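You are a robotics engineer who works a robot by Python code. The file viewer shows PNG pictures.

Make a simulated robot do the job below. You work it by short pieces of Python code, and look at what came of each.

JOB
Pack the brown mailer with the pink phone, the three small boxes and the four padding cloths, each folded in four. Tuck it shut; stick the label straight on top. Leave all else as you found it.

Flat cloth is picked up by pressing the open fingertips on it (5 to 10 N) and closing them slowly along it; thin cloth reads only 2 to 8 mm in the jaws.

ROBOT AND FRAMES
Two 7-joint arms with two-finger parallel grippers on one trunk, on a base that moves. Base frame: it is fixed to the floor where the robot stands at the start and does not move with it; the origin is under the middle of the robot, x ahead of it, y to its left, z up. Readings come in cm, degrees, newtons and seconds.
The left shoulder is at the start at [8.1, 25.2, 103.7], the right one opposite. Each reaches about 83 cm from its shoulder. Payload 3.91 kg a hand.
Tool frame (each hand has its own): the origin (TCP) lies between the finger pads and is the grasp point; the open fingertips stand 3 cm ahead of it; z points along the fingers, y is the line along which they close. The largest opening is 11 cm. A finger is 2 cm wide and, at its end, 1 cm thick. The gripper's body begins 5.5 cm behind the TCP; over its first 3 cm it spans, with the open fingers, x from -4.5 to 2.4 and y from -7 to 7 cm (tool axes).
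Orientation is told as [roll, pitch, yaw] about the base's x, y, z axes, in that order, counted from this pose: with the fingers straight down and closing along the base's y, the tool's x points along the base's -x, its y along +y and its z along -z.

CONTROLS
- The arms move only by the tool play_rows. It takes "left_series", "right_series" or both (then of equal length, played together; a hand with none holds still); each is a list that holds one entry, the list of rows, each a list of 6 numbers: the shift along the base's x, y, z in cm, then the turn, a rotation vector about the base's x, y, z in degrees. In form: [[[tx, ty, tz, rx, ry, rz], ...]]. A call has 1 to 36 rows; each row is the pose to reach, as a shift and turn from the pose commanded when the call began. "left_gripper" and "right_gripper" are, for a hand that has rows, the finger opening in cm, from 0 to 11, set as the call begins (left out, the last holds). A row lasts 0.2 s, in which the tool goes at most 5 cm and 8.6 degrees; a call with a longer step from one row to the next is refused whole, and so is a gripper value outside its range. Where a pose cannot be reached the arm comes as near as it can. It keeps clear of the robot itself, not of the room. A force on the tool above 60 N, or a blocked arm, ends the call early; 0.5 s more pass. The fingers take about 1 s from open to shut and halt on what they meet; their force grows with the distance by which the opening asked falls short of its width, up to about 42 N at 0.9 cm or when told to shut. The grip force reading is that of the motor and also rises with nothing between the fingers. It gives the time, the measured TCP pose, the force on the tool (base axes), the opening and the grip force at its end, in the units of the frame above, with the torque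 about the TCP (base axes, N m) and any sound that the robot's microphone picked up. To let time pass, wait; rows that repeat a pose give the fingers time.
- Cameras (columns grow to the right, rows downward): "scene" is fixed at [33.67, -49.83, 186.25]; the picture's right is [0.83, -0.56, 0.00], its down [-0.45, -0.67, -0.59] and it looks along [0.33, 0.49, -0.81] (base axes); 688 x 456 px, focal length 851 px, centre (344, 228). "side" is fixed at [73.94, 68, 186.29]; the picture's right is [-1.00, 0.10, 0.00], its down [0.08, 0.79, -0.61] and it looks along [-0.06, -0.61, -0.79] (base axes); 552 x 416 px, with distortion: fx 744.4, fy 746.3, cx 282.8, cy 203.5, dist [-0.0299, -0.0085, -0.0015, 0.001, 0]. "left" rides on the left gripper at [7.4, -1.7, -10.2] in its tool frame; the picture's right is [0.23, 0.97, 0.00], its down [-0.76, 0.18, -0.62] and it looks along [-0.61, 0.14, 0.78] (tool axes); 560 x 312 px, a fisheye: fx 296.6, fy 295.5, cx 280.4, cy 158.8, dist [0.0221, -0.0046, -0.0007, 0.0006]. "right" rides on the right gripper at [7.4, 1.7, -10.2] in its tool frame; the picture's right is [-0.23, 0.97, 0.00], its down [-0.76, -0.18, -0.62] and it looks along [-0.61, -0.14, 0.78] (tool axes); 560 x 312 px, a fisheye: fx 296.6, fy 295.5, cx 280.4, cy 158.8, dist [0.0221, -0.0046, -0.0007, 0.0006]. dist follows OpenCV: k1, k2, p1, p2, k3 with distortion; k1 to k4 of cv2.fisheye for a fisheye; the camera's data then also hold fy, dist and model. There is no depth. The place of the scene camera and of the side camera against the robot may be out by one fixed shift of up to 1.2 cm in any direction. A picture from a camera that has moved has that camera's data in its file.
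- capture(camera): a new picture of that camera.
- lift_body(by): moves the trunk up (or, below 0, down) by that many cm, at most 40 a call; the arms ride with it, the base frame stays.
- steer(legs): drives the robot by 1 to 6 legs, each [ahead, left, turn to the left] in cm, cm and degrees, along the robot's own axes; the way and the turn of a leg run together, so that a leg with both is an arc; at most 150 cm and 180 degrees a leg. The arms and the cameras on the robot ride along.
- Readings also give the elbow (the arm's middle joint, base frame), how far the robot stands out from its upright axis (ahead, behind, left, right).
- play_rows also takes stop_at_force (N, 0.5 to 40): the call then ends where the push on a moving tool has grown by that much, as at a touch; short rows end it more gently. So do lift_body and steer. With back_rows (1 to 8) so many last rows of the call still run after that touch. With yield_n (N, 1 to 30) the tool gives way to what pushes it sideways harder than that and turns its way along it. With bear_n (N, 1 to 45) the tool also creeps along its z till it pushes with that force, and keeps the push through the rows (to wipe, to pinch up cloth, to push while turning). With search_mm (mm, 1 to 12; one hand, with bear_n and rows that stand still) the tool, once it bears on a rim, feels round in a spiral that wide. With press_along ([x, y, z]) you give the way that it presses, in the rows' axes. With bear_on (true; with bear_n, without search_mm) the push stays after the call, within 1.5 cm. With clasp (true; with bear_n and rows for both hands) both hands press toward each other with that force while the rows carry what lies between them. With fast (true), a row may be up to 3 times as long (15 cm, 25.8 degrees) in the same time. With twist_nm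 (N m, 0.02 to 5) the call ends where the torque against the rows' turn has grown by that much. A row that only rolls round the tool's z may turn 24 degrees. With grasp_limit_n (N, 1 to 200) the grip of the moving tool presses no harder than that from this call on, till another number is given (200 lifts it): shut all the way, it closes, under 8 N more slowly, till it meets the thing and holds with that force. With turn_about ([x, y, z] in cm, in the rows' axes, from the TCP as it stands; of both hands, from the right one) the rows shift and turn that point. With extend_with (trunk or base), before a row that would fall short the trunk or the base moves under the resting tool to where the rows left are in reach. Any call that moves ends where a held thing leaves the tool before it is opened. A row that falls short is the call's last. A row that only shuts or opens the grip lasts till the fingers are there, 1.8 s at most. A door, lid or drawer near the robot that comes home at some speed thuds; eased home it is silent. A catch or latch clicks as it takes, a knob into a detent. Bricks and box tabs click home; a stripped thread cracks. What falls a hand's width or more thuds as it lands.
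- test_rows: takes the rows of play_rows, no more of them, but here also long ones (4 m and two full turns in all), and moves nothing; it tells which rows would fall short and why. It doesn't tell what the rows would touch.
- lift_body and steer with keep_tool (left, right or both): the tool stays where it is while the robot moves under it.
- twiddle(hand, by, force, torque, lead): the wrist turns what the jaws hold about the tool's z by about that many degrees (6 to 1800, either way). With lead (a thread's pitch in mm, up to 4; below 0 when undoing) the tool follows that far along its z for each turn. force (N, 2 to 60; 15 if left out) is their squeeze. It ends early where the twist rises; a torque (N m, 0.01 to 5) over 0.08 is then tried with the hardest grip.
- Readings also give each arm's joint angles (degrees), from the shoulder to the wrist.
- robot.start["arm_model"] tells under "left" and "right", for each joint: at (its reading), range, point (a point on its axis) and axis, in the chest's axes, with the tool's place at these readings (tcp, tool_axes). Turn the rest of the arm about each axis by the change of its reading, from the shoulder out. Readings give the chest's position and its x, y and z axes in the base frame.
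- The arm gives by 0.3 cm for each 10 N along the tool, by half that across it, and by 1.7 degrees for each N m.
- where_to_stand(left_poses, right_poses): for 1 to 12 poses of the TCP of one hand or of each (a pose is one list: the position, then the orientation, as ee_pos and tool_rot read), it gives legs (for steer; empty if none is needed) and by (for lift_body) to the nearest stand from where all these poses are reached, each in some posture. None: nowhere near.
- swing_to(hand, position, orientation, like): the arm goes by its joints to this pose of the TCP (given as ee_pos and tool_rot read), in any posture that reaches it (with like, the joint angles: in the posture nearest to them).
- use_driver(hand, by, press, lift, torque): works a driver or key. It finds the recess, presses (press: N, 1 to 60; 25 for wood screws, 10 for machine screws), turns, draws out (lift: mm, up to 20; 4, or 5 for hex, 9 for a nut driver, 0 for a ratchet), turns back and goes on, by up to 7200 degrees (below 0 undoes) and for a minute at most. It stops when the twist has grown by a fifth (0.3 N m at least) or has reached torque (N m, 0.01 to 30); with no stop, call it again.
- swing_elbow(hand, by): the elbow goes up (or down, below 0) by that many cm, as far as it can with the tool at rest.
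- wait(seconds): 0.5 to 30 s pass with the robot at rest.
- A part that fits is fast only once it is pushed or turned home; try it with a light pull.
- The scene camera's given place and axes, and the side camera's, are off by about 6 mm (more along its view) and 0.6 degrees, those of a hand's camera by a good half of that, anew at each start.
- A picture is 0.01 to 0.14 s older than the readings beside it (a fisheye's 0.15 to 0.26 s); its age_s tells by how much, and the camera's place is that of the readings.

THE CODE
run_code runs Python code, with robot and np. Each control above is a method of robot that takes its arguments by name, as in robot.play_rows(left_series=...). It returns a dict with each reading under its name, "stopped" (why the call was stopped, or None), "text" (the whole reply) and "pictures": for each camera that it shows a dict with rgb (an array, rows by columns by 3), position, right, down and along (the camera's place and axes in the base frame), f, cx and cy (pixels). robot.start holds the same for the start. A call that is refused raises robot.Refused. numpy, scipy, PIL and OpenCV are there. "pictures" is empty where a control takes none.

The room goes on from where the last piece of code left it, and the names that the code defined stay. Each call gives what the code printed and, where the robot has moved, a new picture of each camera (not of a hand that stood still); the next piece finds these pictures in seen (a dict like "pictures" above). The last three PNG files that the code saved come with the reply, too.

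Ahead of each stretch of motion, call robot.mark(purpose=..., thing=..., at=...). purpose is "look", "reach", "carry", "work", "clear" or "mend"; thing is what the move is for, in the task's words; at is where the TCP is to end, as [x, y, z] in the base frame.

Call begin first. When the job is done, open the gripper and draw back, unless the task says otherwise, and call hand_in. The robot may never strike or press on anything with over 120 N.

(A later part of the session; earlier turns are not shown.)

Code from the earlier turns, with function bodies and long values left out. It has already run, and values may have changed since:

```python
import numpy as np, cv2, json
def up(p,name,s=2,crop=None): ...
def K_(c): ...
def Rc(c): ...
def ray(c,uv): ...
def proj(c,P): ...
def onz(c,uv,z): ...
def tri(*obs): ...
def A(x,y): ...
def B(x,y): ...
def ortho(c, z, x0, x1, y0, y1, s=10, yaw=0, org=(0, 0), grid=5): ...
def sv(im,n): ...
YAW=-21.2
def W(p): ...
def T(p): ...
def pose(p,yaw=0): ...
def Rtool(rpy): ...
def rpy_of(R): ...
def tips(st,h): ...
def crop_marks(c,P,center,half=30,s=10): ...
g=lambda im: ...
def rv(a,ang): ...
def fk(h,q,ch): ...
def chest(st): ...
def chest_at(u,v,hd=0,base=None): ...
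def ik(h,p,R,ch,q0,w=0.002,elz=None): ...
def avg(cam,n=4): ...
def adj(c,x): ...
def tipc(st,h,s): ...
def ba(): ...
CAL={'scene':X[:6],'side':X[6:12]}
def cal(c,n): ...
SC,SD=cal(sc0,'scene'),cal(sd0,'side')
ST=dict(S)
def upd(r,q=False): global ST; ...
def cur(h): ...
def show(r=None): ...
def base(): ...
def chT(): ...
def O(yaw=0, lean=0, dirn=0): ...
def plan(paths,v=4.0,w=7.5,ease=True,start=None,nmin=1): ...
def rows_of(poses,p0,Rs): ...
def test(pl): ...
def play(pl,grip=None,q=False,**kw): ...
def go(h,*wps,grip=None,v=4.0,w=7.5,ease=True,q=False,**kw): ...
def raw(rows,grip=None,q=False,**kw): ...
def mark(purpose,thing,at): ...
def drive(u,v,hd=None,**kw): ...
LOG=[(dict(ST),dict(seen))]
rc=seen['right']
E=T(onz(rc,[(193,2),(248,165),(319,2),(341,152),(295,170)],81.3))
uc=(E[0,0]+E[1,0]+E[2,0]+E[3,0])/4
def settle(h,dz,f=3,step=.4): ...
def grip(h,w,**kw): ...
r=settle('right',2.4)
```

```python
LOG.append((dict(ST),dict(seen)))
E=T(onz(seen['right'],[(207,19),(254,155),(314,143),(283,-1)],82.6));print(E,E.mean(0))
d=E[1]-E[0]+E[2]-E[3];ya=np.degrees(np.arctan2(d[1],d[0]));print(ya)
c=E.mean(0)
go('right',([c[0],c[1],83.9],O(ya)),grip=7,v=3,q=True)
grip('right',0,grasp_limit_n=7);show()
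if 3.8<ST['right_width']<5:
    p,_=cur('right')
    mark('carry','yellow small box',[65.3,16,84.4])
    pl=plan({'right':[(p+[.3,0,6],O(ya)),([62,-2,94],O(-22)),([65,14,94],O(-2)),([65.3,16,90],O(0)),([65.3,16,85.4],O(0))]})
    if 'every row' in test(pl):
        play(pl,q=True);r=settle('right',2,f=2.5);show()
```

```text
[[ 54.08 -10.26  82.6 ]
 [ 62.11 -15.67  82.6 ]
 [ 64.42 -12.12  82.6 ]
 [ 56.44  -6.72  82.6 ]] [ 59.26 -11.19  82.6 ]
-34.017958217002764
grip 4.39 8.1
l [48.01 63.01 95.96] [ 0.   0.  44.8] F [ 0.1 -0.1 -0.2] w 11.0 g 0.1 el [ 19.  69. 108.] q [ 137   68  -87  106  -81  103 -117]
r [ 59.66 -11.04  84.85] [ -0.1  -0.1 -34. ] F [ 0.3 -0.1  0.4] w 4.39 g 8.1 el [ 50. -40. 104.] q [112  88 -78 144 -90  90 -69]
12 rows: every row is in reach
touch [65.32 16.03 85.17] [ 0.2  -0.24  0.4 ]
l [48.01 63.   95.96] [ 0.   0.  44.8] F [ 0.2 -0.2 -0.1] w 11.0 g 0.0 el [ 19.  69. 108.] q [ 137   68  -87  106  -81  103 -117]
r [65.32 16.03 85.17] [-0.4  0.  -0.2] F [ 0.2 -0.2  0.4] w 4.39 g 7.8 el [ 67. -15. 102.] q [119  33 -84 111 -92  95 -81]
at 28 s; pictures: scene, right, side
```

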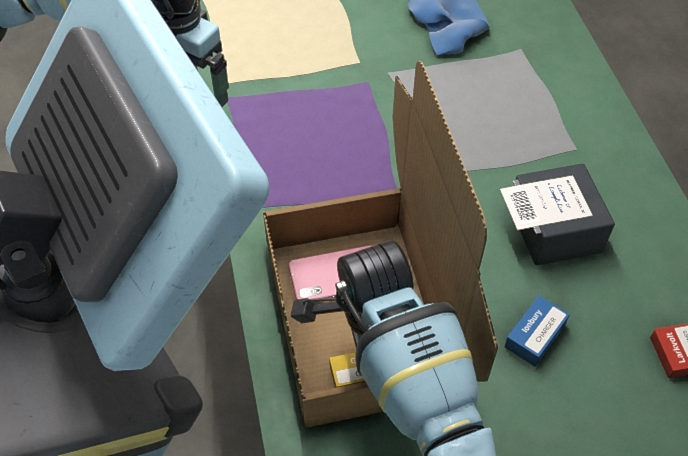

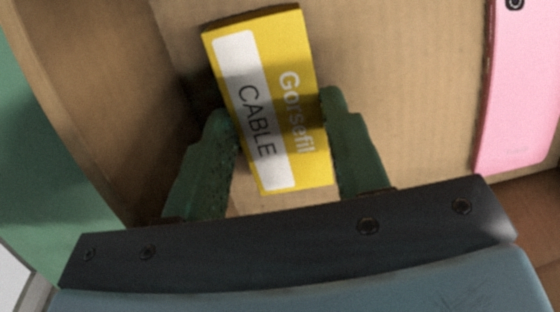

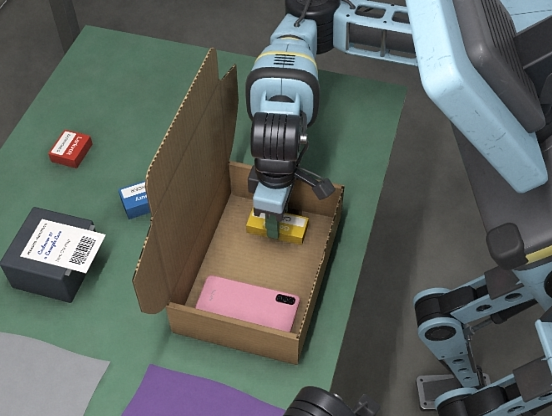

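```python
def lidpts():
    P=[]
    for v in np.arange(4.1,46.4,1.0):
        top=116 if 12<v<38.5 else (108.8 if 11<v<39.5 else 105.6+3*min(abs(v-4.1),abs(v-46.3))/7.4)
        for z in np.r_[np.arange(89,top,1.5),top]: P.append([75.6,v,z])
    return np.array(P)
OBS=lidpts()
def segd(P,a,b):
    t=np.clip((P-a)@(b-a)/((b-a)@(b-a)),0,1);return np.linalg.norm(P-a-t[:,None]*(b-a),axis=1)
def clear(h,q,ch,OBS):
    P,R=fk(h,q,ch);el,wr,tc=P[3],P[5],P[7];f=(el-wr)/np.linalg.norm(el-wr)
    d={'fore':segd(OBS,wr+9*f,wr+15*f).min()-6.5,'fore2':segd(OBS,wr+15*f,el).min()-4.5,'elb':np.linalg.norm(OBS-el,axis=1).min()-7.5,'up':segd(OBS,P[1],el).min()-5,
       'wrist':segd(OBS,wr,tc-11*R[:,2]).min()-5.2}
    L=(OBS-tc)@R;d['hand']=np.linalg.norm(np.maximum(np.maximum(np.array([-4.5,-7,-11])-L,L-np.array([2.4,7,-5.5])),0),axis=1).min()
    d['cam']=np.linalg.norm(L-[7.8,1.7 if h=='right' else -1.7,-10.8],axis=1).min()-2.5
    k=min(d,key=d.get);return k,round(d[k],1),el
def sim(h,poses,ch,q0,OBS=None,every=2):
    q=np.array(q0,float);z0=fk(h,q,ch)[0];out=[]
    for i,(p,R) in enumerate(poses):
        q,e=ik(h,p,R,ch,q)
        if i%every==0 or i==len(poses)-1: print(i,p.round(1),'err',round(e,1),q.round(0).astype(int),clear(h,q,ch,OBS) if OBS is not None else '')
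    return q
ch=chest_at(28.5,4,21.3)
q=ik('right',np.array([77,-9,95.]),O(5),ch,np.array(ST['right_joint angles']))[0]
pl=plan({'right':[([88,-2,94],O(25)),([90,10,92],O(39)),([89.6,16.6,89],O(39.4)),([89.6,16.6,84],O(39.4))]},start={'right':(np.array([77,-9,95.]),O(5))})
q=sim('right',pl['right'],ch,q,OBS)
pl=plan({'right':[([90,15,91],O(39)),([88,-2,94],O(25)),([76,-7,95],O(10)),([65,-1,95],O(0)),([62.3,20,95],O(0)),([62.3,23.3,85],O(0))]},start={'right':(np.array([89.6,16.6,84.]),O(39.4))})
q=sim('right',pl['right'],ch,q,OBS)
q=sim('right',[(np.array([107.7,9.5,84]),O(0,l,180)) for l in (30,25,20,15)],ch,q,OBS,1)
```

```text
0 [78.6 -8.5 94.9] err 0.0 [ 127   65  -74  124  -78  105 -106] ('hand', np.float64(5.9), array([ 71.43, -37.33, 105.4 ]))
2 [84.5 -5.8 94.6] err 0.0 [ 126   57  -75  110  -83  105 -122] ('hand', np.float64(6.0), array([ 74.03, -33.59, 105.23]))
4 [88.6 -0.1 93.7] err 0.0 [ 126   46  -77   96  -87  104 -136] ('cam', np.float64(5.8), array([ 76.85, -27.58, 105.19]))
6 [89.9  7.1 92.6] err 0.0 [ 125   34  -79   86  -89  102 -144] ('cam', np.float64(4.6), array([ 78.47, -20.88, 105.14]))
8 [89.8 14.1 90.8] err 0.0 [ 125   22  -80   76  -92  100 -145] ('fore', np.float64(3.2), array([ 78.7 , -14.21, 104.71]))
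10 [89.6 16.6 85.6] err 0.0 [ 120   19  -83   72  -95   95 -145] ('fore', np.float64(2.2), array([ 78.47, -12.09, 102.25]))
11 [89.6 16.6 84. ] err 0.0 [ 119   19  -83   72  -96   93 -145] ('fore', np.float64(2.2), array([ 78.43, -12.13, 101.43]))
0 [89.7 16.5 85.7] err 0.0 [ 121   19  -83   72  -95   95 -145] ('fore', np.float64(2.3), array([ 78.47, -12.12, 102.3 ]))
2 [90.  13.7 91.7] err 0.0 [ 125   23  -80   75  -91  101 -145] ('fore', np.float64(3.6), array([ 78.7 , -14.45, 105.13]))
4 [89.4  6.2 93.1] err 0.0 [ 126   36  -78   88  -89  103 -139] ('cam', np.float64(3.9), array([ 78.32, -21.85, 105.27]))
6 [88.2 -1.5 93.9] err 0.0 [ 126   48  -77   99  -86  104 -133] ('cam', np.float64(6.4), array([ 76.35, -28.91, 105.22]))
8 [82.1 -5.8 94.7] err 0.0 [ 126   58  -75  115  -81  105 -117] ('hand', np.float64(4.4), array([ 73.62, -34.24, 105.42]))
10 [74.5 -6.9 95. ] err 0.0 [128  63 -74 130 -75 104 -98] ('hand', np.float64(3.7), array([ 72.01, -36.53, 105.9 ]))
12 [67.5 -3.7 95. ] err 0.0 [131  56 -74 140 -70 101 -74] ('hand', np.float64(3.9), array([ 74.12, -33.12, 107.29]))
14 [64.   2.9 95. ] err 0.0 [133  40 -76 138 -70  97 -59] ('wrist', np.float64(6.5), array([ 77.38, -24.47, 109.01]))
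16 [63.  10.6 95. ] err 0.0 [134  25 -79 127 -73  96 -55] ('fore', np.float64(3.8), array([ 78.21, -15.94, 109.91]))
18 [62.3 18.3 95. ] err 0.0 [134  12 -81 114 -76  95 -56] ('fore', np.float64(1.8), array([ 77.14,  -8.53, 110.37]))
20 [62.3 22.6 89.8] err 0.0 [130   6 -87 107 -83  91 -57] ('fore2', np.float64(-0.4), array([ 76.44,  -4.8 , 107.64]))
22 [62.3 23.3 85. ] err 0.0 [126   5 -92 106 -88  88 -57] ('fore2', np.float64(-1.4), array([ 76.4 ,  -4.13, 105.03]))
0 [107.7   9.5  84. ] err 0.0 [ 128   22 -105   58 -107   65 -116] ('fore', np.float64(7.9), array([ 78.66, -13.95, 105.08]))
1 [107.7   9.5  84. ] err 0.0 [ 127   20 -103   52 -101   68 -122] ('fore', np.float64(8.3), array([ 78.56, -12.75, 104.75]))
2 [107.7   9.5  84. ] err 0.0 [ 126   17 -101   44  -97   71 -129] ('elb', np.float64(7.9), array([ 78.35, -11.1 , 104.36]))
3 [107.7   9.5  84. ] err 0.0 [ 125   13  -98   33  -93   75 -137] ('elb', np.float64(5.4), array([ 77.86,  -8.64, 103.91]))
at 28 s; pictures: none, as the robot has not moved
```

```python
mark('clear','yellow small box',[65.3,16,94])
grip('right',5.4)
mark('reach','blue small box',[89.6,16.6,84])
go('right',([65.3,16,91],O(0)),([65,11,95],O(1)),([66.5,-2,95],O(5)),q=True)
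drive(28.5,4)
pl=plan({'right':[([88,-2,94],O(25)),([90,10,92],O(39)),([89.6,16.6,89],O(39.4))]})
if 'every row' in test(pl): play(pl,{'right':8})
```

```text
grip 5.38 0.0
t 32.3 stopped: None
l [58.78 57.18 95.95] [ 0.   0.  44.9] F [-0.1 -0.1 -0.2] w 11.0 g 0.0 el [ 29.  63. 108.] q [ 136   68  -87  106  -81  103 -117]
r [77.32 -7.84 94.99] [0.4 0.  5.1] F [ 0.3 -0.3 -0.1] w 5.38 g 0.1 el [ 71. -37. 106.] q [ 128   64  -76  125  -78  103 -101]
base (array([28.4 ,  4.29]), 21.5) [53.0, 32.0, 62.0, 61.0]
10 rows: every row is in reach
t 34.8 stopped: None
  > right joints allow a turn about the tool's z of: [320.0, -20.0]
l [58.79 57.17 95.95] [ 0.   0.  44.8] F [ 0.1 -0.3  0. ] w 11.0 g 0.0 el [ 29.  63. 108.] q [ 136   68  -87  106  -81  103 -117]
r [89.64 16.67 89.  ] [ 0.   0.3 39.5] F [ 0.3 -0.3  0.2] w 7.98 g 0.1 el [ 78. -12. 104.] q [ 123   18  -82   70  -93   98 -146]
at 35 s; pictures: scene, right, left, side
```

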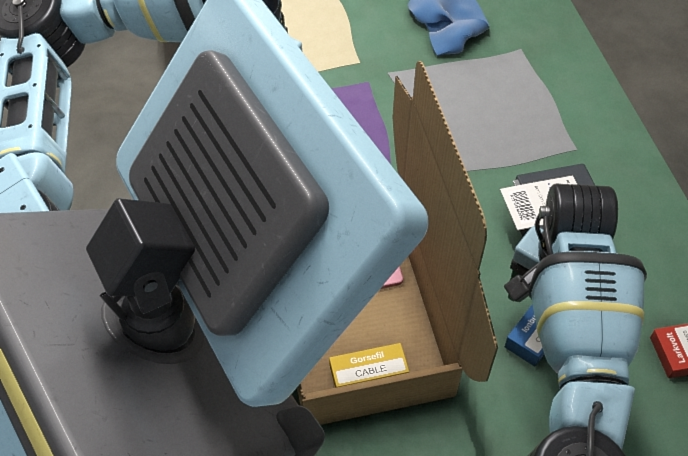

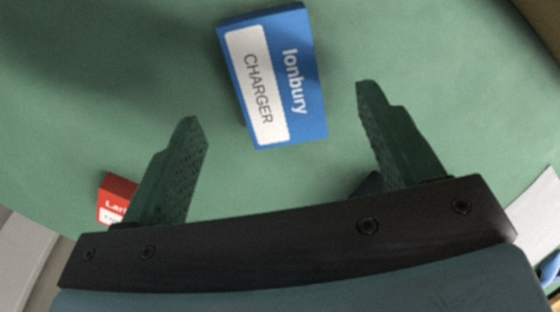

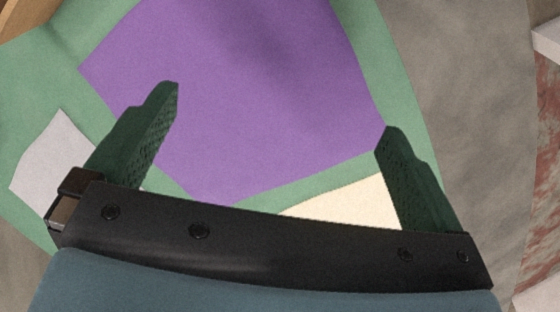

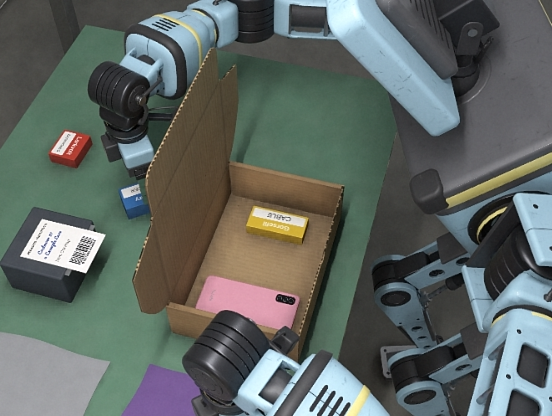

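```python
LOG.append((dict(ST),dict(seen)))
E=T(onz(seen['right'],[(217,28),(255,149),(327,137),(306,8)],83.3));print(E,E.mean(0))
d=E[1]-E[0]+E[2]-E[3];ya=np.degrees(np.arctan2(d[1],d[0]));print(ya)
c=E.mean(0)
assert np.hypot(c[0]-89.6,c[1]-16.6)<1.5
go('right',([c[0],c[1],84.3],O(ya)),v=3,q=True)
grip('right',0,grasp_limit_n=7);print(cur('right')[0])
if 4.3<ST['right_width']<5.4:
    mark('carry','blue small box',[62.3,23.2,84.7])
    go('right',([c[0],c[1]-1,90],O(ya)),([88.5,0,94],O(25)),([81,-7.5,95],O(8)),q=True)
    drive(19.5,4)
    pl=plan({'right':[([65,-3,95],O(0)),([62.5,18,94.5],O(0)),([62.3,23.2,91],O(0)),([62.3,23.2,85.7],O(0))]})
    sim('right',pl['right'],chT(),ST['right_joint angles'],OBS,3)
    if 'every row' in test(pl):
        play(pl,q=True);r=settle('right',2,f=2.5);show()
```

```text
[[87.47 11.82 83.3 ]
 [93.92 16.89 83.3 ]
 [90.98 20.64 83.3 ]
 [84.5  15.55 83.3 ]] [89.22 16.23 83.3 ]
38.16973717183087
grip 4.91 9.2
[89.17 16.18 84.37]
t 42.4 stopped: None
l [49.88 56.9  95.93] [ 0.   0.  44.9] F [0.1 0.  0. ] w 11.0 g 0.1 el [ 21.  63. 108.] q [ 136   68  -87  106  -81  103 -117]
r [72.1  -7.8  94.88] [0.2 0.1 7.8] F [ 0.3 -0.1 -0.6] w 4.89 g 8.2 el [ 63. -36. 106.] q [ 127   62  -76  117  -80  104 -110]
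base (array([18.77,  3.86]), 21.3) [53.0, 32.0, 62.0, 60.0]
0 [70.5 -7.1 94.9] err 0.0 [ 128   61  -76  120  -79  104 -104] ('hand', np.float64(4.0), array([ 63.24, -36.08, 106.06]))
3 [64.   1.1 95. ] err 0.0 [130  47 -78 125 -77 101 -79] ('wrist', np.float64(6.8), array([ 66.98, -28.91, 107.34]))
6 [62.8 13.  94.7] err 0.0 [130  26 -81 111 -80  99 -72] ('fore', np.float64(5.7), array([ 69.14, -16.72, 108.27]))
9 [62.3 23.2 90.7] err 0.0 [128   9 -85  94 -86  95 -74] ('fore', np.float64(4.2), array([ 67.82,  -7.02, 106.69]))
11 [62.3 23.2 85.7] err 0.0 [123  10 -89  94 -90  91 -74] ('fore', np.float64(4.1), array([ 67.97,  -7.13, 104.05]))
12 rows: every row is in reach
touch [62.25 23.22 84.68] [ 0.24 -0.34 -0.3 ]
l [49.82 56.88 95.94] [ 0.   0.  44.9] F [ 0.1 -0.2 -0.2] w 11.0 g 0.0 el [ 20.  63. 108.] q [ 136   68  -87  106  -81  103 -117]
r [62.25 23.22 84.68] [-0.2  0.1  0.1] F [ 0.2 -0.3 -0.3] w 4.89 g 8.4 el [ 68.  -7. 103.] q [122  10 -89  94 -92  91 -74]
at 47 s; pictures: scene, right, left, side
```

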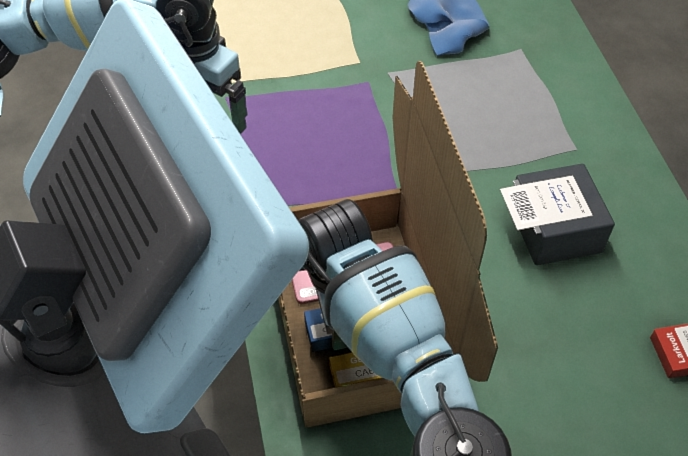

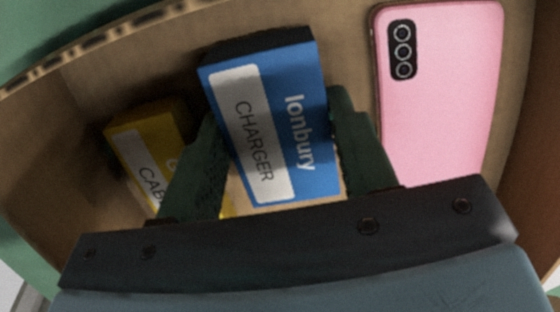

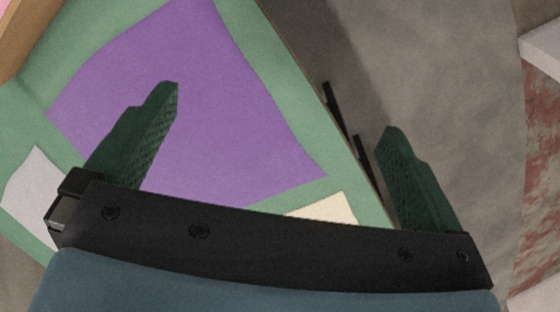

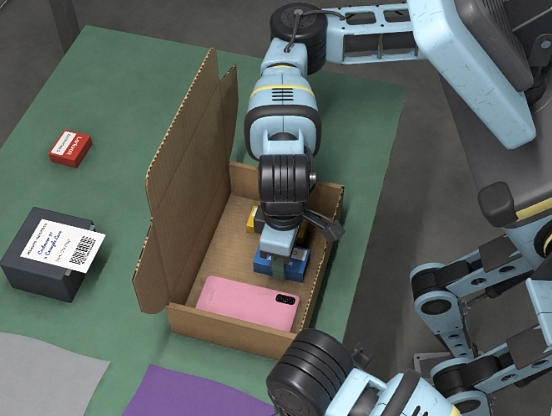

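```python
mark('clear','blue small box',[62.3,23.2,94])
grip('right',5.9)
mark('reach','red small box',[106.7,9.5,84])
go('right',([62.3,23.2,91],O(0)),([62.5,17,95],O(0)),([68,-5,95],O(0,5,180)),q=True)
drive(28,4)
pl=plan({'right':[([92,-3,95],O(0,14,180)),([102,7.5,92],O(0,20,180)),([105.1,9.3,88.5],O(-1,20,180))]})
sim('right',pl['right'],chT(),ST['right_joint angles'],OBS,3)
if 'every row' in test(pl): play(pl,{'right':9})
```

```text
grip 5.9 0.0
t 51.2 stopped: None
l [59.1  57.18 95.94] [ 0.   0.  44.9] F [-0.4 -0.3  0. ] w 11.0 g 0.0 el [ 30.  63. 108.] q [ 136   68  -87  106  -81  103 -117]
r [77.37 -4.7  95.02] [-0.  -5.   0.2] F [ 0.3 -0.2  0.2] w 5.9 g 0.1 el [ 73. -35. 106.] q [128  59 -76 127 -82 103 -90]
base (array([28.52,  4.26]), 21.3) [53.0, 32.0, 62.0, 59.0]
0 [79.  -4.7 95. ] err 0.0 [128  59 -76 124 -84 103 -93] ('hand', np.float64(1.8), array([ 73.43, -34.38, 106.32]))
3 [89.2 -3.6 95. ] err 0.0 [ 128   53  -79  107  -95  100 -107] ('cam', np.float64(4.6), array([ 74.92, -31.78, 106.26]))
6 [97.8  2.5 94. ] err 0.0 [ 127   40  -82   86 -105   93 -114] ('cam', np.float64(8.9), array([ 77.67, -24.35, 106.26]))
9 [104.2   8.8  89.8] err 0.0 [ 124   24  -84   60 -109   85 -122] ('fore', np.float64(8.1), array([ 78.63, -15.29, 104.8 ]))
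10 [105.1   9.3  88.5] err 0.0 [ 123   22  -85   56 -110   83 -124] ('fore', np.float64(8.1), array([ 78.57, -14.09, 104.23]))
11 rows: every row is in reach
t 53.8 stopped: None
  > right joints allow a turn about the tool's z of: [310.0, -50.0]
l [59.08 57.18 95.97] [ 0.   0.  44.9] F [-0.  -0.2 -0.2] w 11.0 g 0.0 el [ 30.  63. 108.] q [ 136   68  -87  106  -81  102 -117]
r [105.09   9.25  88.61] [  0.1 -20.   -0.7] F [0.3 0.6 0.3] w 9.0 g 0.0 el [ 78. -14. 104.] q [ 122   22  -84   56 -110   83 -124]
at 54 s; pictures: scene, right, left, side
```

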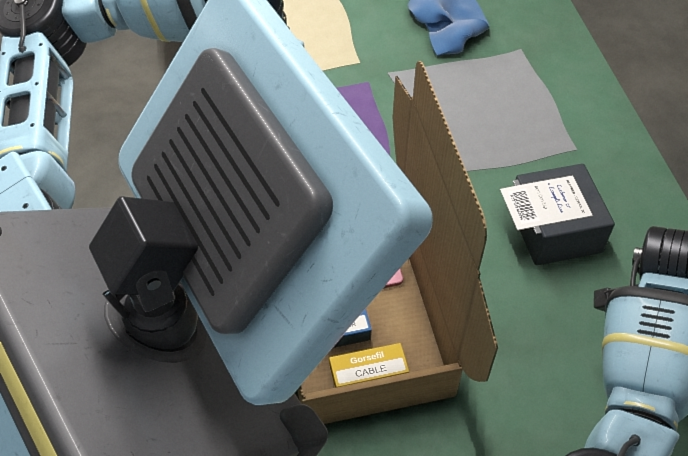

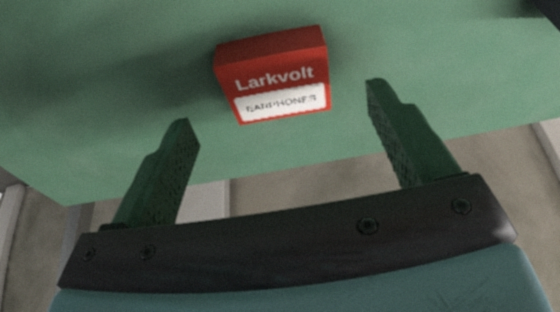

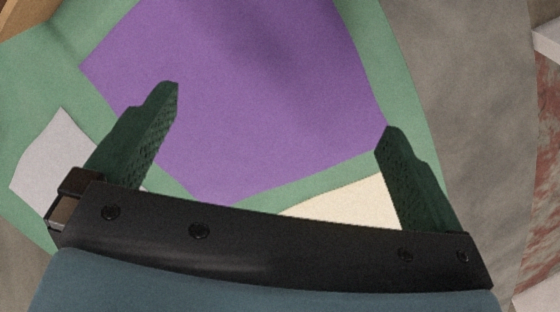

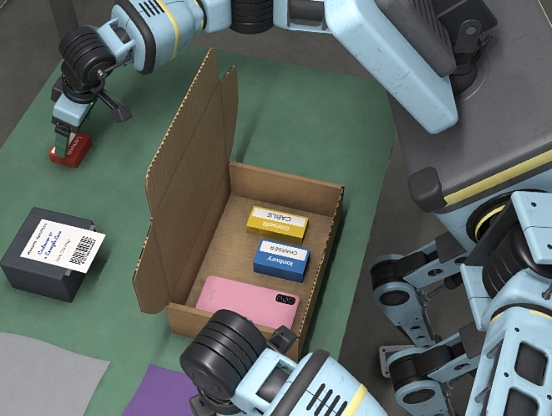

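```python
LOG.append((dict(ST),dict(seen)))
E=T(onz(seen['right'],[(215,67),(239,125),(331,110),(327,44)],82.7));print(E,E.mean(0))
d=E[2]-E[1]+E[3]-E[0];ya=np.degrees(np.arctan2(d[1],d[0]))-90;print(ya)
print('blue in box',T(onz(cal(seen['side'],'side'),[(254,254),(262,239),(311,249),(305,265)],83.7)))
c=E.mean(0)
assert np.hypot(c[0]-107.5,c[1]-9.4)<1.5
go('right',([c[0]-.8,c[1],84.1],O(ya,20,180+ya)),v=3,q=True)
grip('right',0,grasp_limit_n=7);print(cur('right')[0])
if 5.3<ST['right_width']<6.8:
    mark('carry','red small box',[69,23.2,84.5])
    go('right',([c[0]-2,c[1]-1,90],O(0,20,180)),([95,-3,94.5],O(0,20,180)),([83,-7,95],O(0,20,180)),q=True)
    drive(19.5,4)
    pl=plan({'right':[([67,-3,95],O(0,20,180)),([67,18,94.5],O(0,20,180)),([68.6,23.2,91],O(0,20,180)),([69.0,23.2,85.5],O(0,20,180))]})
    sim('right',pl['right'],chT(),ST['right_joint angles'],OBS,3)
    if 'every row' in test(pl):
        play(pl,q=True);r=settle('right',2,f=2.5);show()
```

```text
[[104.27   6.17  82.7 ]
 [109.56   5.73  82.7 ]
 [109.98  12.    82.7 ]
 [104.5   12.33  82.7 ]] [107.08   9.06  82.7 ]
-3.0232804493348056
blue in box [[66.95 24.38 83.7 ]
 [66.54 21.11 83.7 ]
 [58.1  20.85 83.7 ]
 [58.26 24.19 83.7 ]]
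grip 6.42 5.3
[106.26   9.08  84.02]
t 61.1 stopped: None
l [49.9  56.92 95.96] [ 0.  0. 45.] F [ 0.2 -0.2 -0.3] w 11.0 g 0.1 el [ 21.  63. 107.] q [ 137   68  -87  106  -81  103 -117]
r [73.96 -7.2  95.04] [  0.2 -20.   -0.2] F [ 0.2  0.4 -0.3] w 6.42 g 5.1 el [ 63. -37. 106.] q [129  64 -78 127 -98 100 -97]
base (array([19.53,  3.85]), 21.5) [53.0, 32.0, 62.0, 60.0]
0 [72.3 -6.6 95. ] err 0.0 [129  63 -78 130 -97 101 -93] ('hand', np.float64(3.9), array([ 63.05, -36.64, 106.19]))
3 [67.   1.5 95. ] err 0.0 [131  46 -79 132 -95 104 -75] ('hand', np.float64(6.3), array([ 67.47, -28.11, 107.55]))
6 [67.  13.4 94.7] err 0.0 [131  25 -82 114 -98 104 -71] ('hand', np.float64(6.3), array([ 69.33, -15.83, 108.32]))
9 [68.7 23.2 90.5] err 0.0 [ 128   10  -87   94 -105   98  -75] ('fore', np.float64(4.1), array([ 68.07,  -7.04, 106.46]))
11 [69.  23.2 85.5] err 0.0 [ 124   10  -91   95 -109   95  -74] ('fore', np.float64(3.8), array([ 68.21,  -7.13, 103.83]))
12 rows: every row is in reach
touch [69.04 23.18 84.45] [ 0.11  0.26 -0.1 ]
l [49.91 56.9  95.94] [ 0.  0. 45.] F [ 0.  -0.3 -0.3] w 11.0 g 0.0 el [ 21.  63. 107.] q [ 137   68  -87  106  -81  103 -117]
r [69.04 23.18 84.45] [ -0.3 -19.8  -0. ] F [ 0.1  0.3 -0.1] w 6.42 g 5.0 el [ 68.  -7. 105.] q [ 127    9  -96   94 -106   90  -73]
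at 65 s; pictures: scene, right, left, side
```

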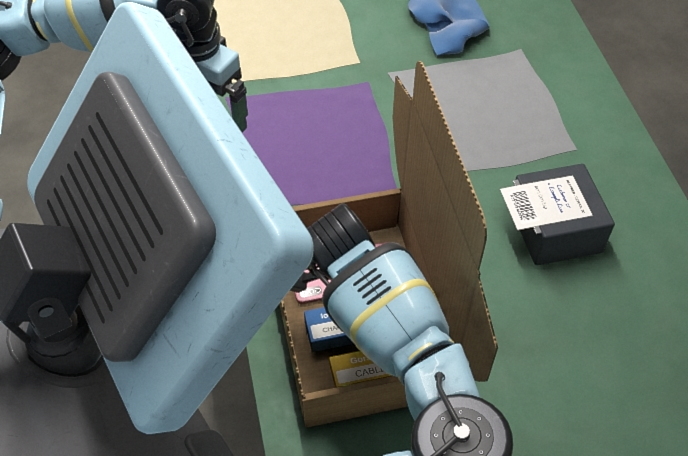

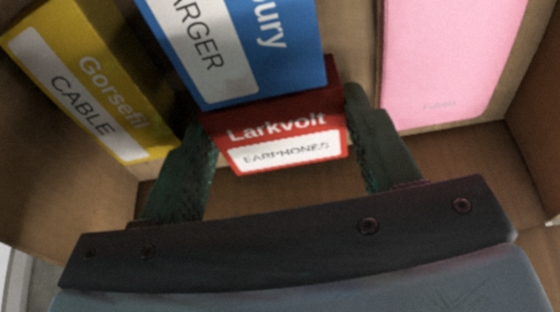

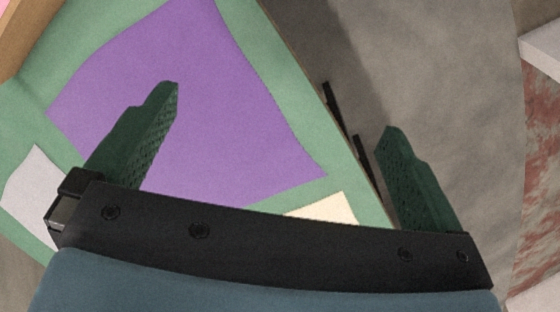

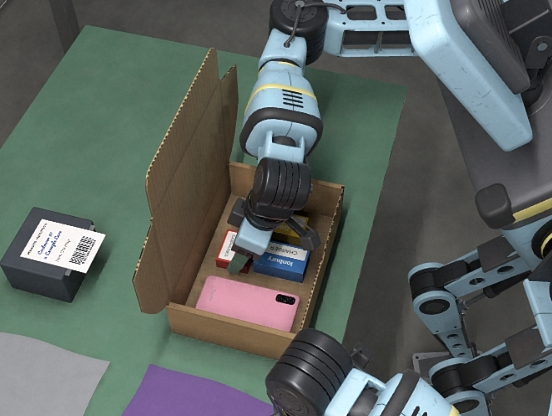

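```python
mark('clear','red small box',[66,23.2,95])
grip('right',7.3)
pL,RL=cur('left')
pl=plan({'right':[([67.8,23.2,89],O(0,20,180)),([64,23,96],O(0,10,180)),([60,20,97],O(-10))],'left':[(pL,RL),(pL+[2,-1,.5],O(55)),([54,54,97],O(65))]})
test(pl);play(pl,q=True)
# where the hands will be after the drive
b,h0=base()
for h in('left','right'):
    p,R=cur(h);rel=rv([0,0,1],-np.radians(h0))@(p-[b[0],b[1],0]);print(h,rel,rel+[16,70,0])
mark('reach','purple cloth',[55,69.5,97])
drive(16,70,0)
sv(ortho(SC,80.4,46,112,40,104,16,yaw=YAW,grid=2),'a.png')
```

```text
grip 7.31 0.0
7 rows: every row is in reach
left [50.48 33.98 96.98] [ 66.48 103.98  96.98]
right [43.53  0.16 97.08] [59.53 70.16 97.08]
t 74.0 stopped: None
l [ 66.5  104.09  96.98] [ 0.1  0.2 43.5] F [ 0.2 -0.2  0.1] w 11.0 g 0.0 el [ 43. 122. 108.] q [137  60 -86 101 -80 104 -93]
r [59.6  70.25 97.05] [  0.1  -0.2 -31.4] F [ 0.3 -0.1  0.1] w 7.31 g 0.1 el [ 57.  40. 110.] q [133  13 -79 101 -78 101 -58]
base (array([15.84, 69.67]), -0.10000000000000142) [56.0, 32.0, 59.0, 35.0]
at 74 s; pictures: scene, right, left, side, a.png
```

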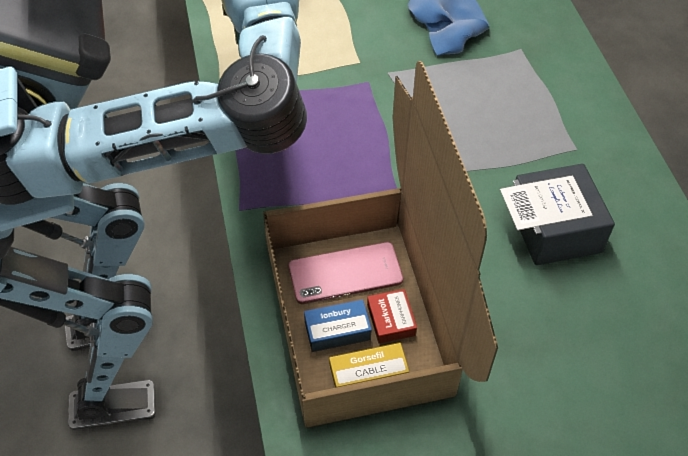

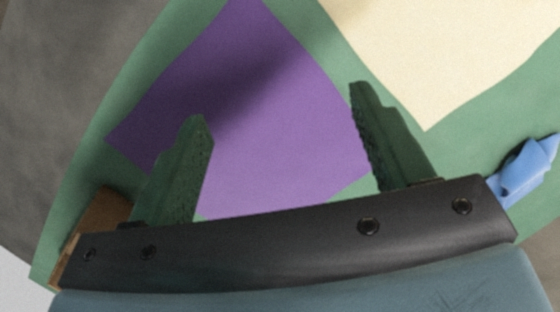

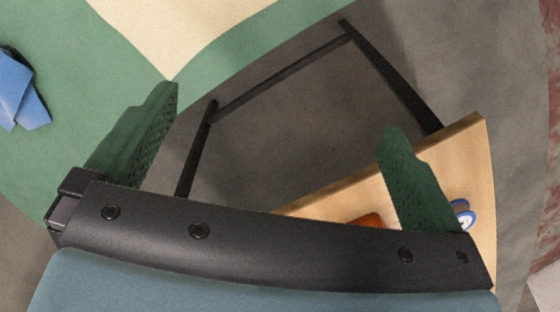

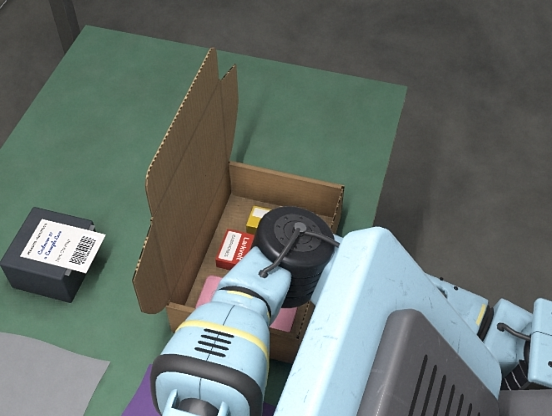

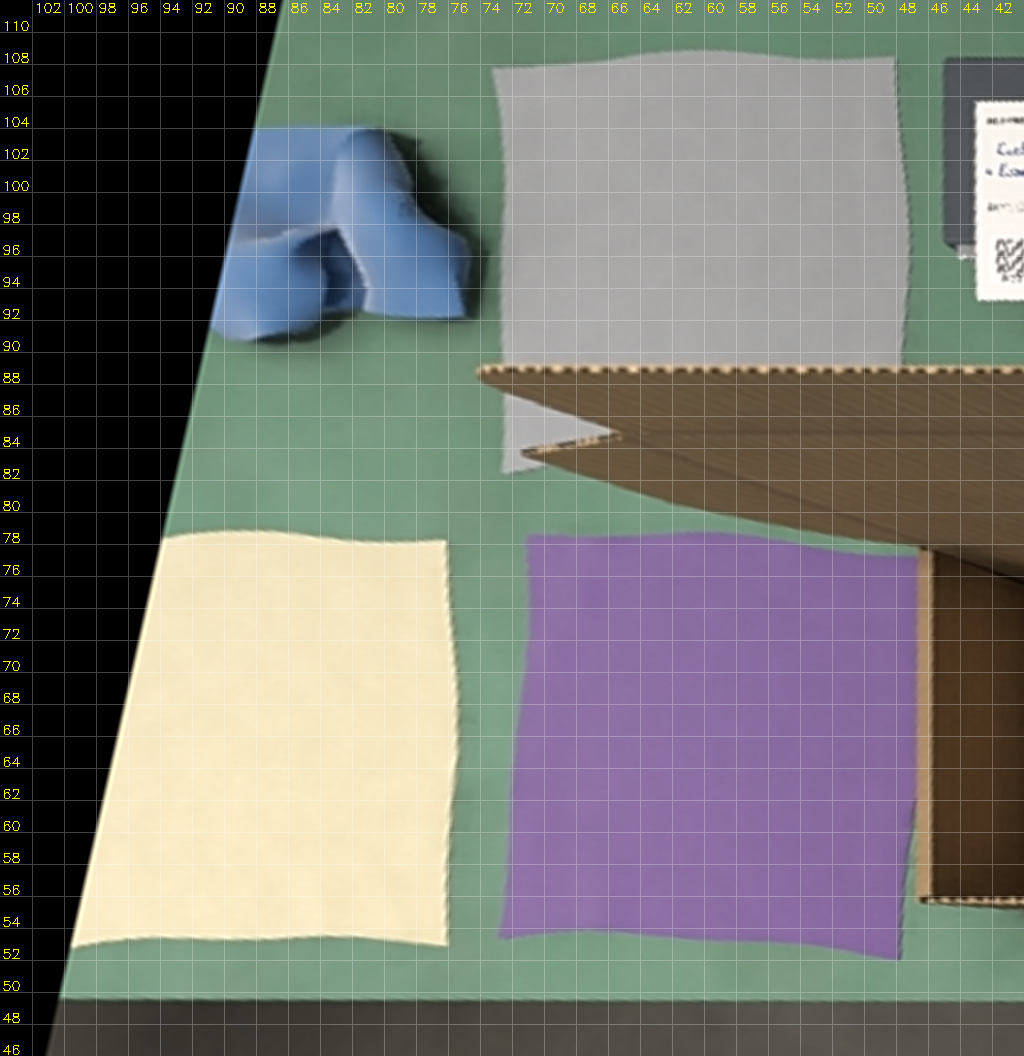

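```python
LOG.append((dict(ST),dict(seen)))
def oh(c,u0,u1,v0,v1,s=12,z=80.4,grid=2,gam=.8):
    c=dict(c);c['rgb']=(255*(c['rgb']/255.)**gam).astype(np.uint8)
    return ortho(c,z,u0,u1,v0,v1,s,yaw=YAW,grid=grid)
sv(np.hstack([oh(seen['left'],46,108,60,112,14,grid=4),oh(seen['right'],46,108,40,100,14,grid=4)]),'a.png')
for lean in(5,10,15,20):
    t=np.tan(np.radians(lean));
    pl=plan({'left':[([66,85,94],O(75)),([66,69.3+3*t,83.5],O(88,lean,88))],'right':[([62,55,94],O(-70)),([64.9,49-3*t,83.5],O(-92,lean,-92))]})
    print(lean);test(pl)
```

```text
5
12 rows: every row is in reach
10
12 rows: every row is in reach
15
12 rows: every row is in reach
20
12 rows: every row is in reach
at 74 s; pictures: scene, side, a.png
```

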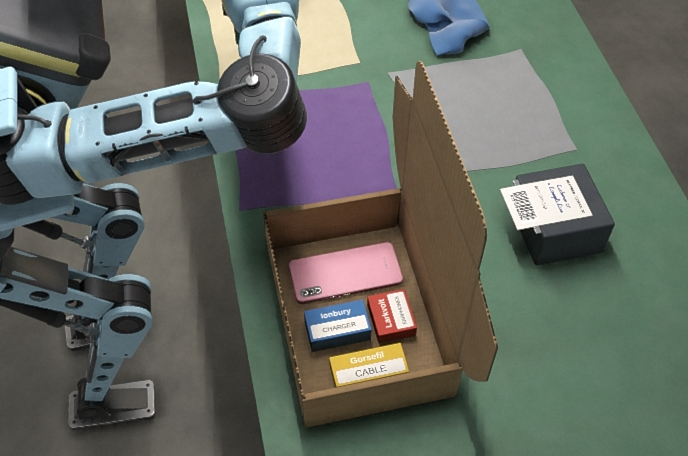

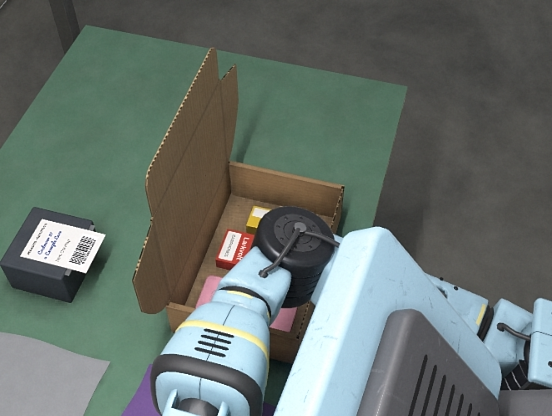

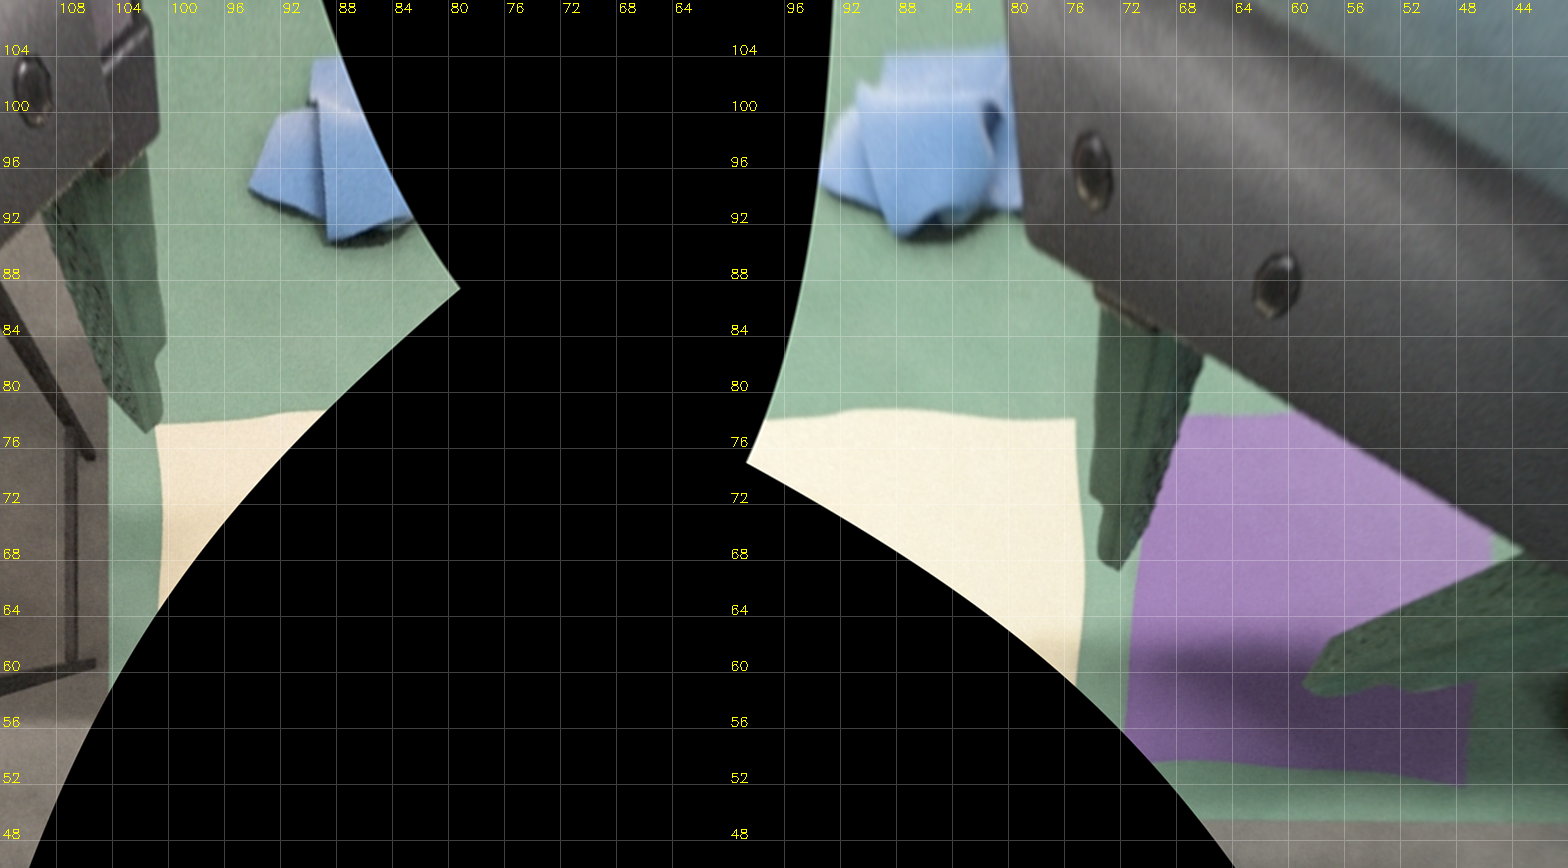

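```python
def TP(p,R): return (np.array(p,float)-3*R[:,2],R)
def tip(h):
    p,R=cur(h);return p+3*R[:,2]
RLp,RRp=O(86.3,8,86.3),O(-93.7,8,-93.7)
mark('reach','purple cloth',[64.7,48.8,83.3])
pl=plan({'left':[([66,86,95],O(68)),TP([66,68.6,84],RLp)],'right':[([62,55,95],O(-70)),TP([64.7,48.8,84],RRp)]})
if 'every row' in test(pl): play(pl,{'left':5,'right':5})
```

```text
12 rows: every row is in reach
t 76.9 stopped: None
  > left joints allow a turn about the tool's z of: [150.0, -190.0]
  > right joints allow a turn about the tool's z of: [190.0, -140.0]
l [65.99 68.99 86.99] [ 0.1  7.9 86.1] F [-0.  -0.2  0.2] w 4.97 g 0.0 el [ 57. 101. 106.] q [128  15 -91  93 -84  82 -16]
r [64.65 48.39 86.99] [ -0.2   7.9 -93.7] F [0.3 0.  0.1] w 4.89 g 0.0 el [ 47.  21. 103.] q [121  52 -83 112 -86  88 -25]
at 77 s; pictures: scene, right, left, side
```

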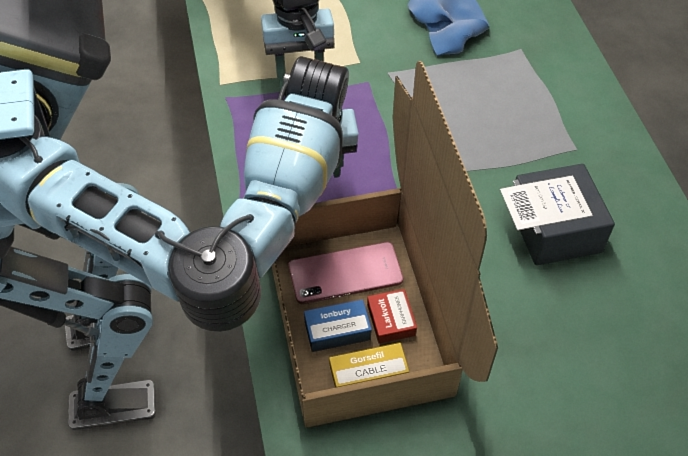

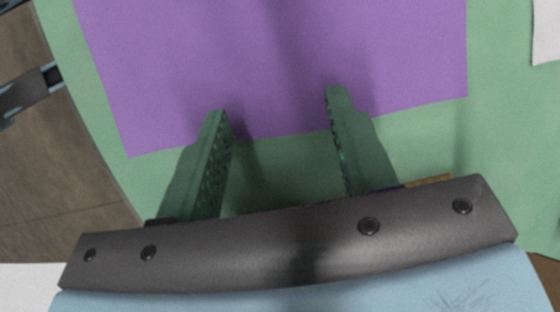

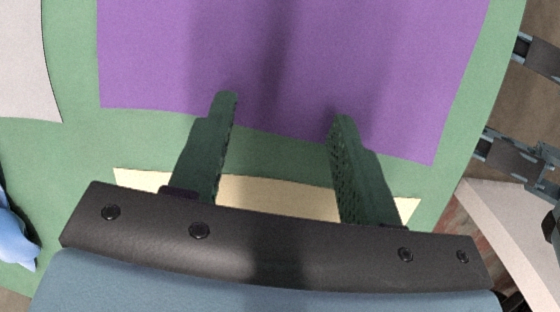

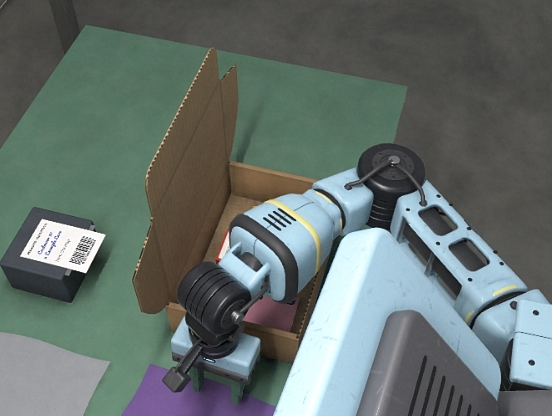

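```python
LOG.append((dict(ST),dict(seen)))
ims=[]
for h in('left','right'):
    im,o=crop_marks(seen[h],tips(ST,h),(280,120),90,5);ims.append(im[150:650]);print(o)
sv(np.hstack(ims),'a.png')
print(T(onz(seen['right'],[(128,157),(467,96),(285,135)],80.4)))
print(T(onz(seen['left'],[(100,107),(433,165),(280,133)],80.4)))
```

```text
(190, 30)
(190, 30)
[[51.96 47.58 80.4 ]
 [76.81 45.67 80.4 ]
 [63.97 45.97 80.4 ]]
[[78.04 70.92 80.4 ]
 [53.08 72.26 80.4 ]
 [65.36 71.38 80.4 ]]
at 77 s; pictures: a.png
```

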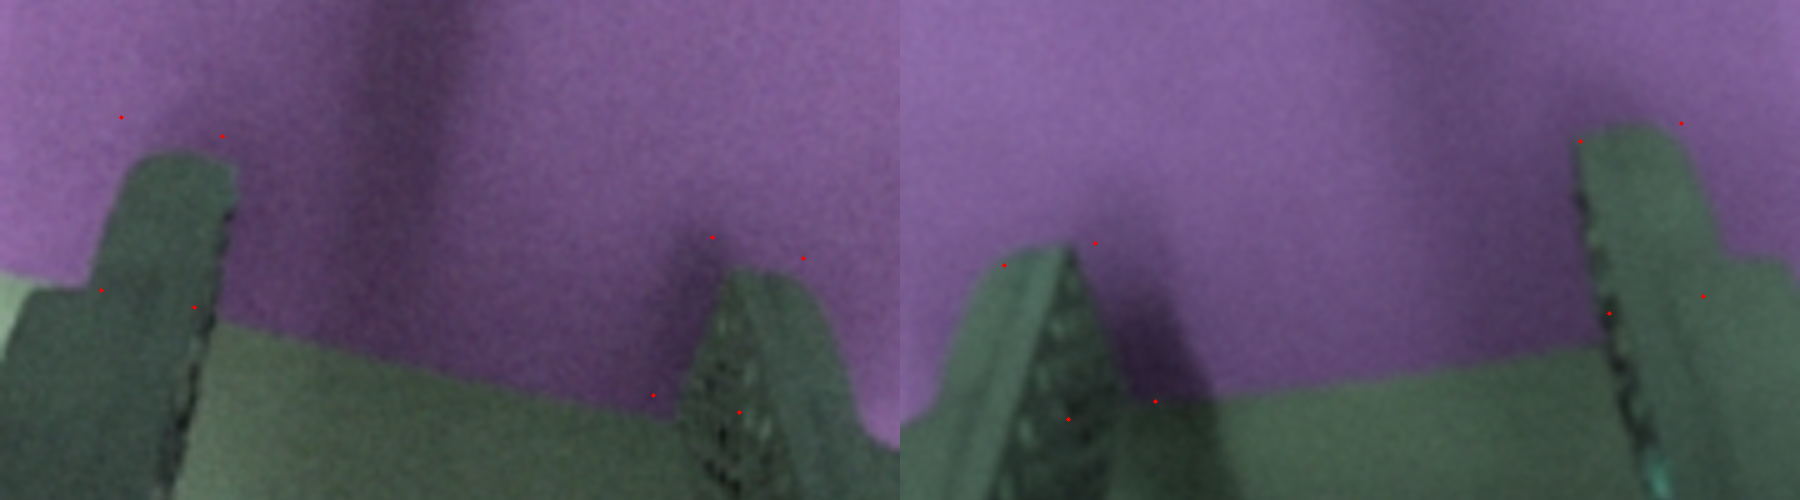

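```python
HC={'left':(4.,4.),'right':(-3.5,-1.5)}
def cal(c,n):
    if n in HC:
        d=dict(c);d['cx']=c['cx']+HC[n][0];d['cy']=c['cy']+HC[n][1];return d
    return adj(c,CAL[n])
def V(n): return cal(seen[n],n)
play(plan({'left':[TP([66,68.6,80.9],RLp)],'right':[TP([64.8,48.7,80.9],RRp)]},v=2),q=True)
mark('work','purple cloth',[64.8,48.3,83.3])
Z=[[0,0,0]]
r=raw({'left':Z*4,'right':Z*4},bear_n=7)
r=raw({'left':Z*1,'right':Z*1},grip={'left':0,'right':0},bear_n=7,grasp_limit_n=7.5)
```

```text
t 79.1 stopped: None
  > left joints allow a turn about the tool's z of: [150.0, -190.0]
  > right joints allow a turn about the tool's z of: [190.0, -140.0]
l [66.03 68.98 83.54] [-0.2  8.  86.6] F [0.  0.8 7.8] w 4.97 g 0.1 el [ 57. 101. 104.] q [124  15 -93  93 -88  79 -16]
r [64.78 48.46 83.46] [  0.4   7.8 -93.6] F [ 0.1 -0.8  8.2] w 4.89 g 0.0 el [ 47.  20. 101.] q [117  52 -85 112 -90  85 -26]
t 82.7 stopped: None
  > left joints allow a turn about the tool's z of: [150.0, -190.0]
  > right joints allow a turn about the tool's z of: [190.0, -140.0]
l [66.04 68.95 83.54] [-0.5  8.5 86.6] F [-0.4 -1.4  7.6] w 0.23 g 19.9 el [ 57. 101. 104.] q [124  16 -93  94 -88  79 -16]
r [64.79 48.49 83.47] [  0.4   8.2 -93.6] F [0.9 1.8 7.4] w 0.31 g 7.3 el [ 47.  20. 101.] q [117  52 -84 113 -90  85 -26]
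at 83 s; pictures: scene, right, left, side
```

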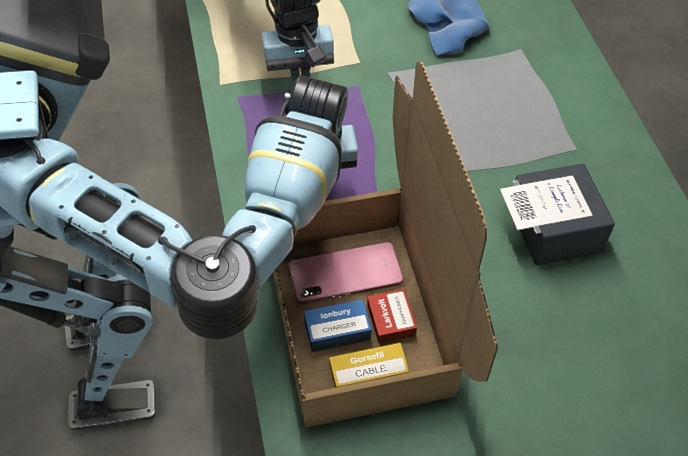

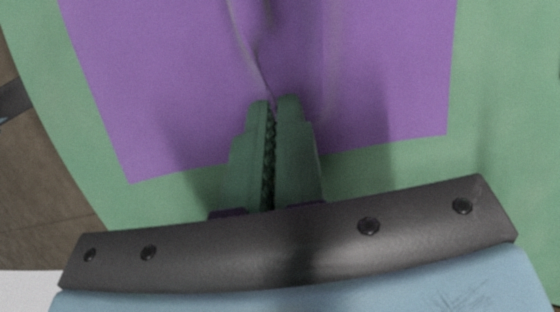

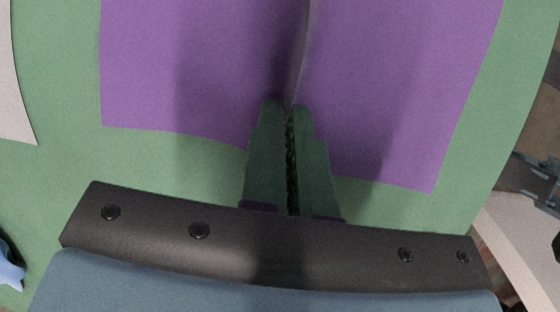

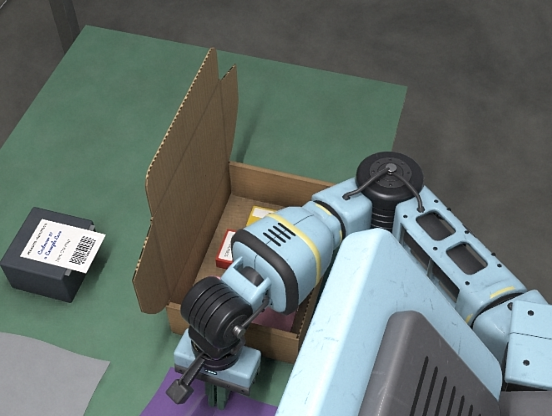

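```python
LOG.append((dict(ST),dict(seen)))
mark('work','purple cloth',[65.5,48.4,95.5])
pl=plan({'left':[TP([66,68.7,92.3],O(88,8,88))],'right':[TP([65.4,48.6,92.3],O(-92,8,-92))]},v=1.6)
r=play(pl,{'left':0,'right':0},grasp_limit_n=20)
up(np.hstack([r['pictures']['scene']['rgb'][40:280,180:440],r['pictures']['side']['rgb'][176:416,60:320]]),'a.png',3)
```

```text
t 84.9 stopped: None
  > left joints allow a turn about the tool's z of: [150.0, -210.0]
  > right joints allow a turn about the tool's z of: [200.0, -140.0]
l [65.94 69.1  95.01] [ 0.2  8.  87.6] F [ 0.  -5.3 -0.5] w 0.23 g 20.1 el [ 56. 101. 110.] q [134  15 -85  91 -78  89 -15]
r [65.35 48.21 94.98] [ -0.3   8.3 -92.4] F [ 0.1  5.5 -0.1] w 0.23 g 21.9 el [ 48.  21. 106.] q [128  50 -78 108 -78  96 -27]
Traceback (most recent call last):
  File "code25", line 6, in <module>
    up(np.hstack([r['pictures']['scene']['rgb'][40:280,180:440],r['pictures']['side']['rgb'][176:416,60:320]]),'a.png',3)
                  ~~~~~~~~~~~~~^^^^^^^^^
KeyError: 'scene'
at 85 s; pictures: scene, right, left, side
```

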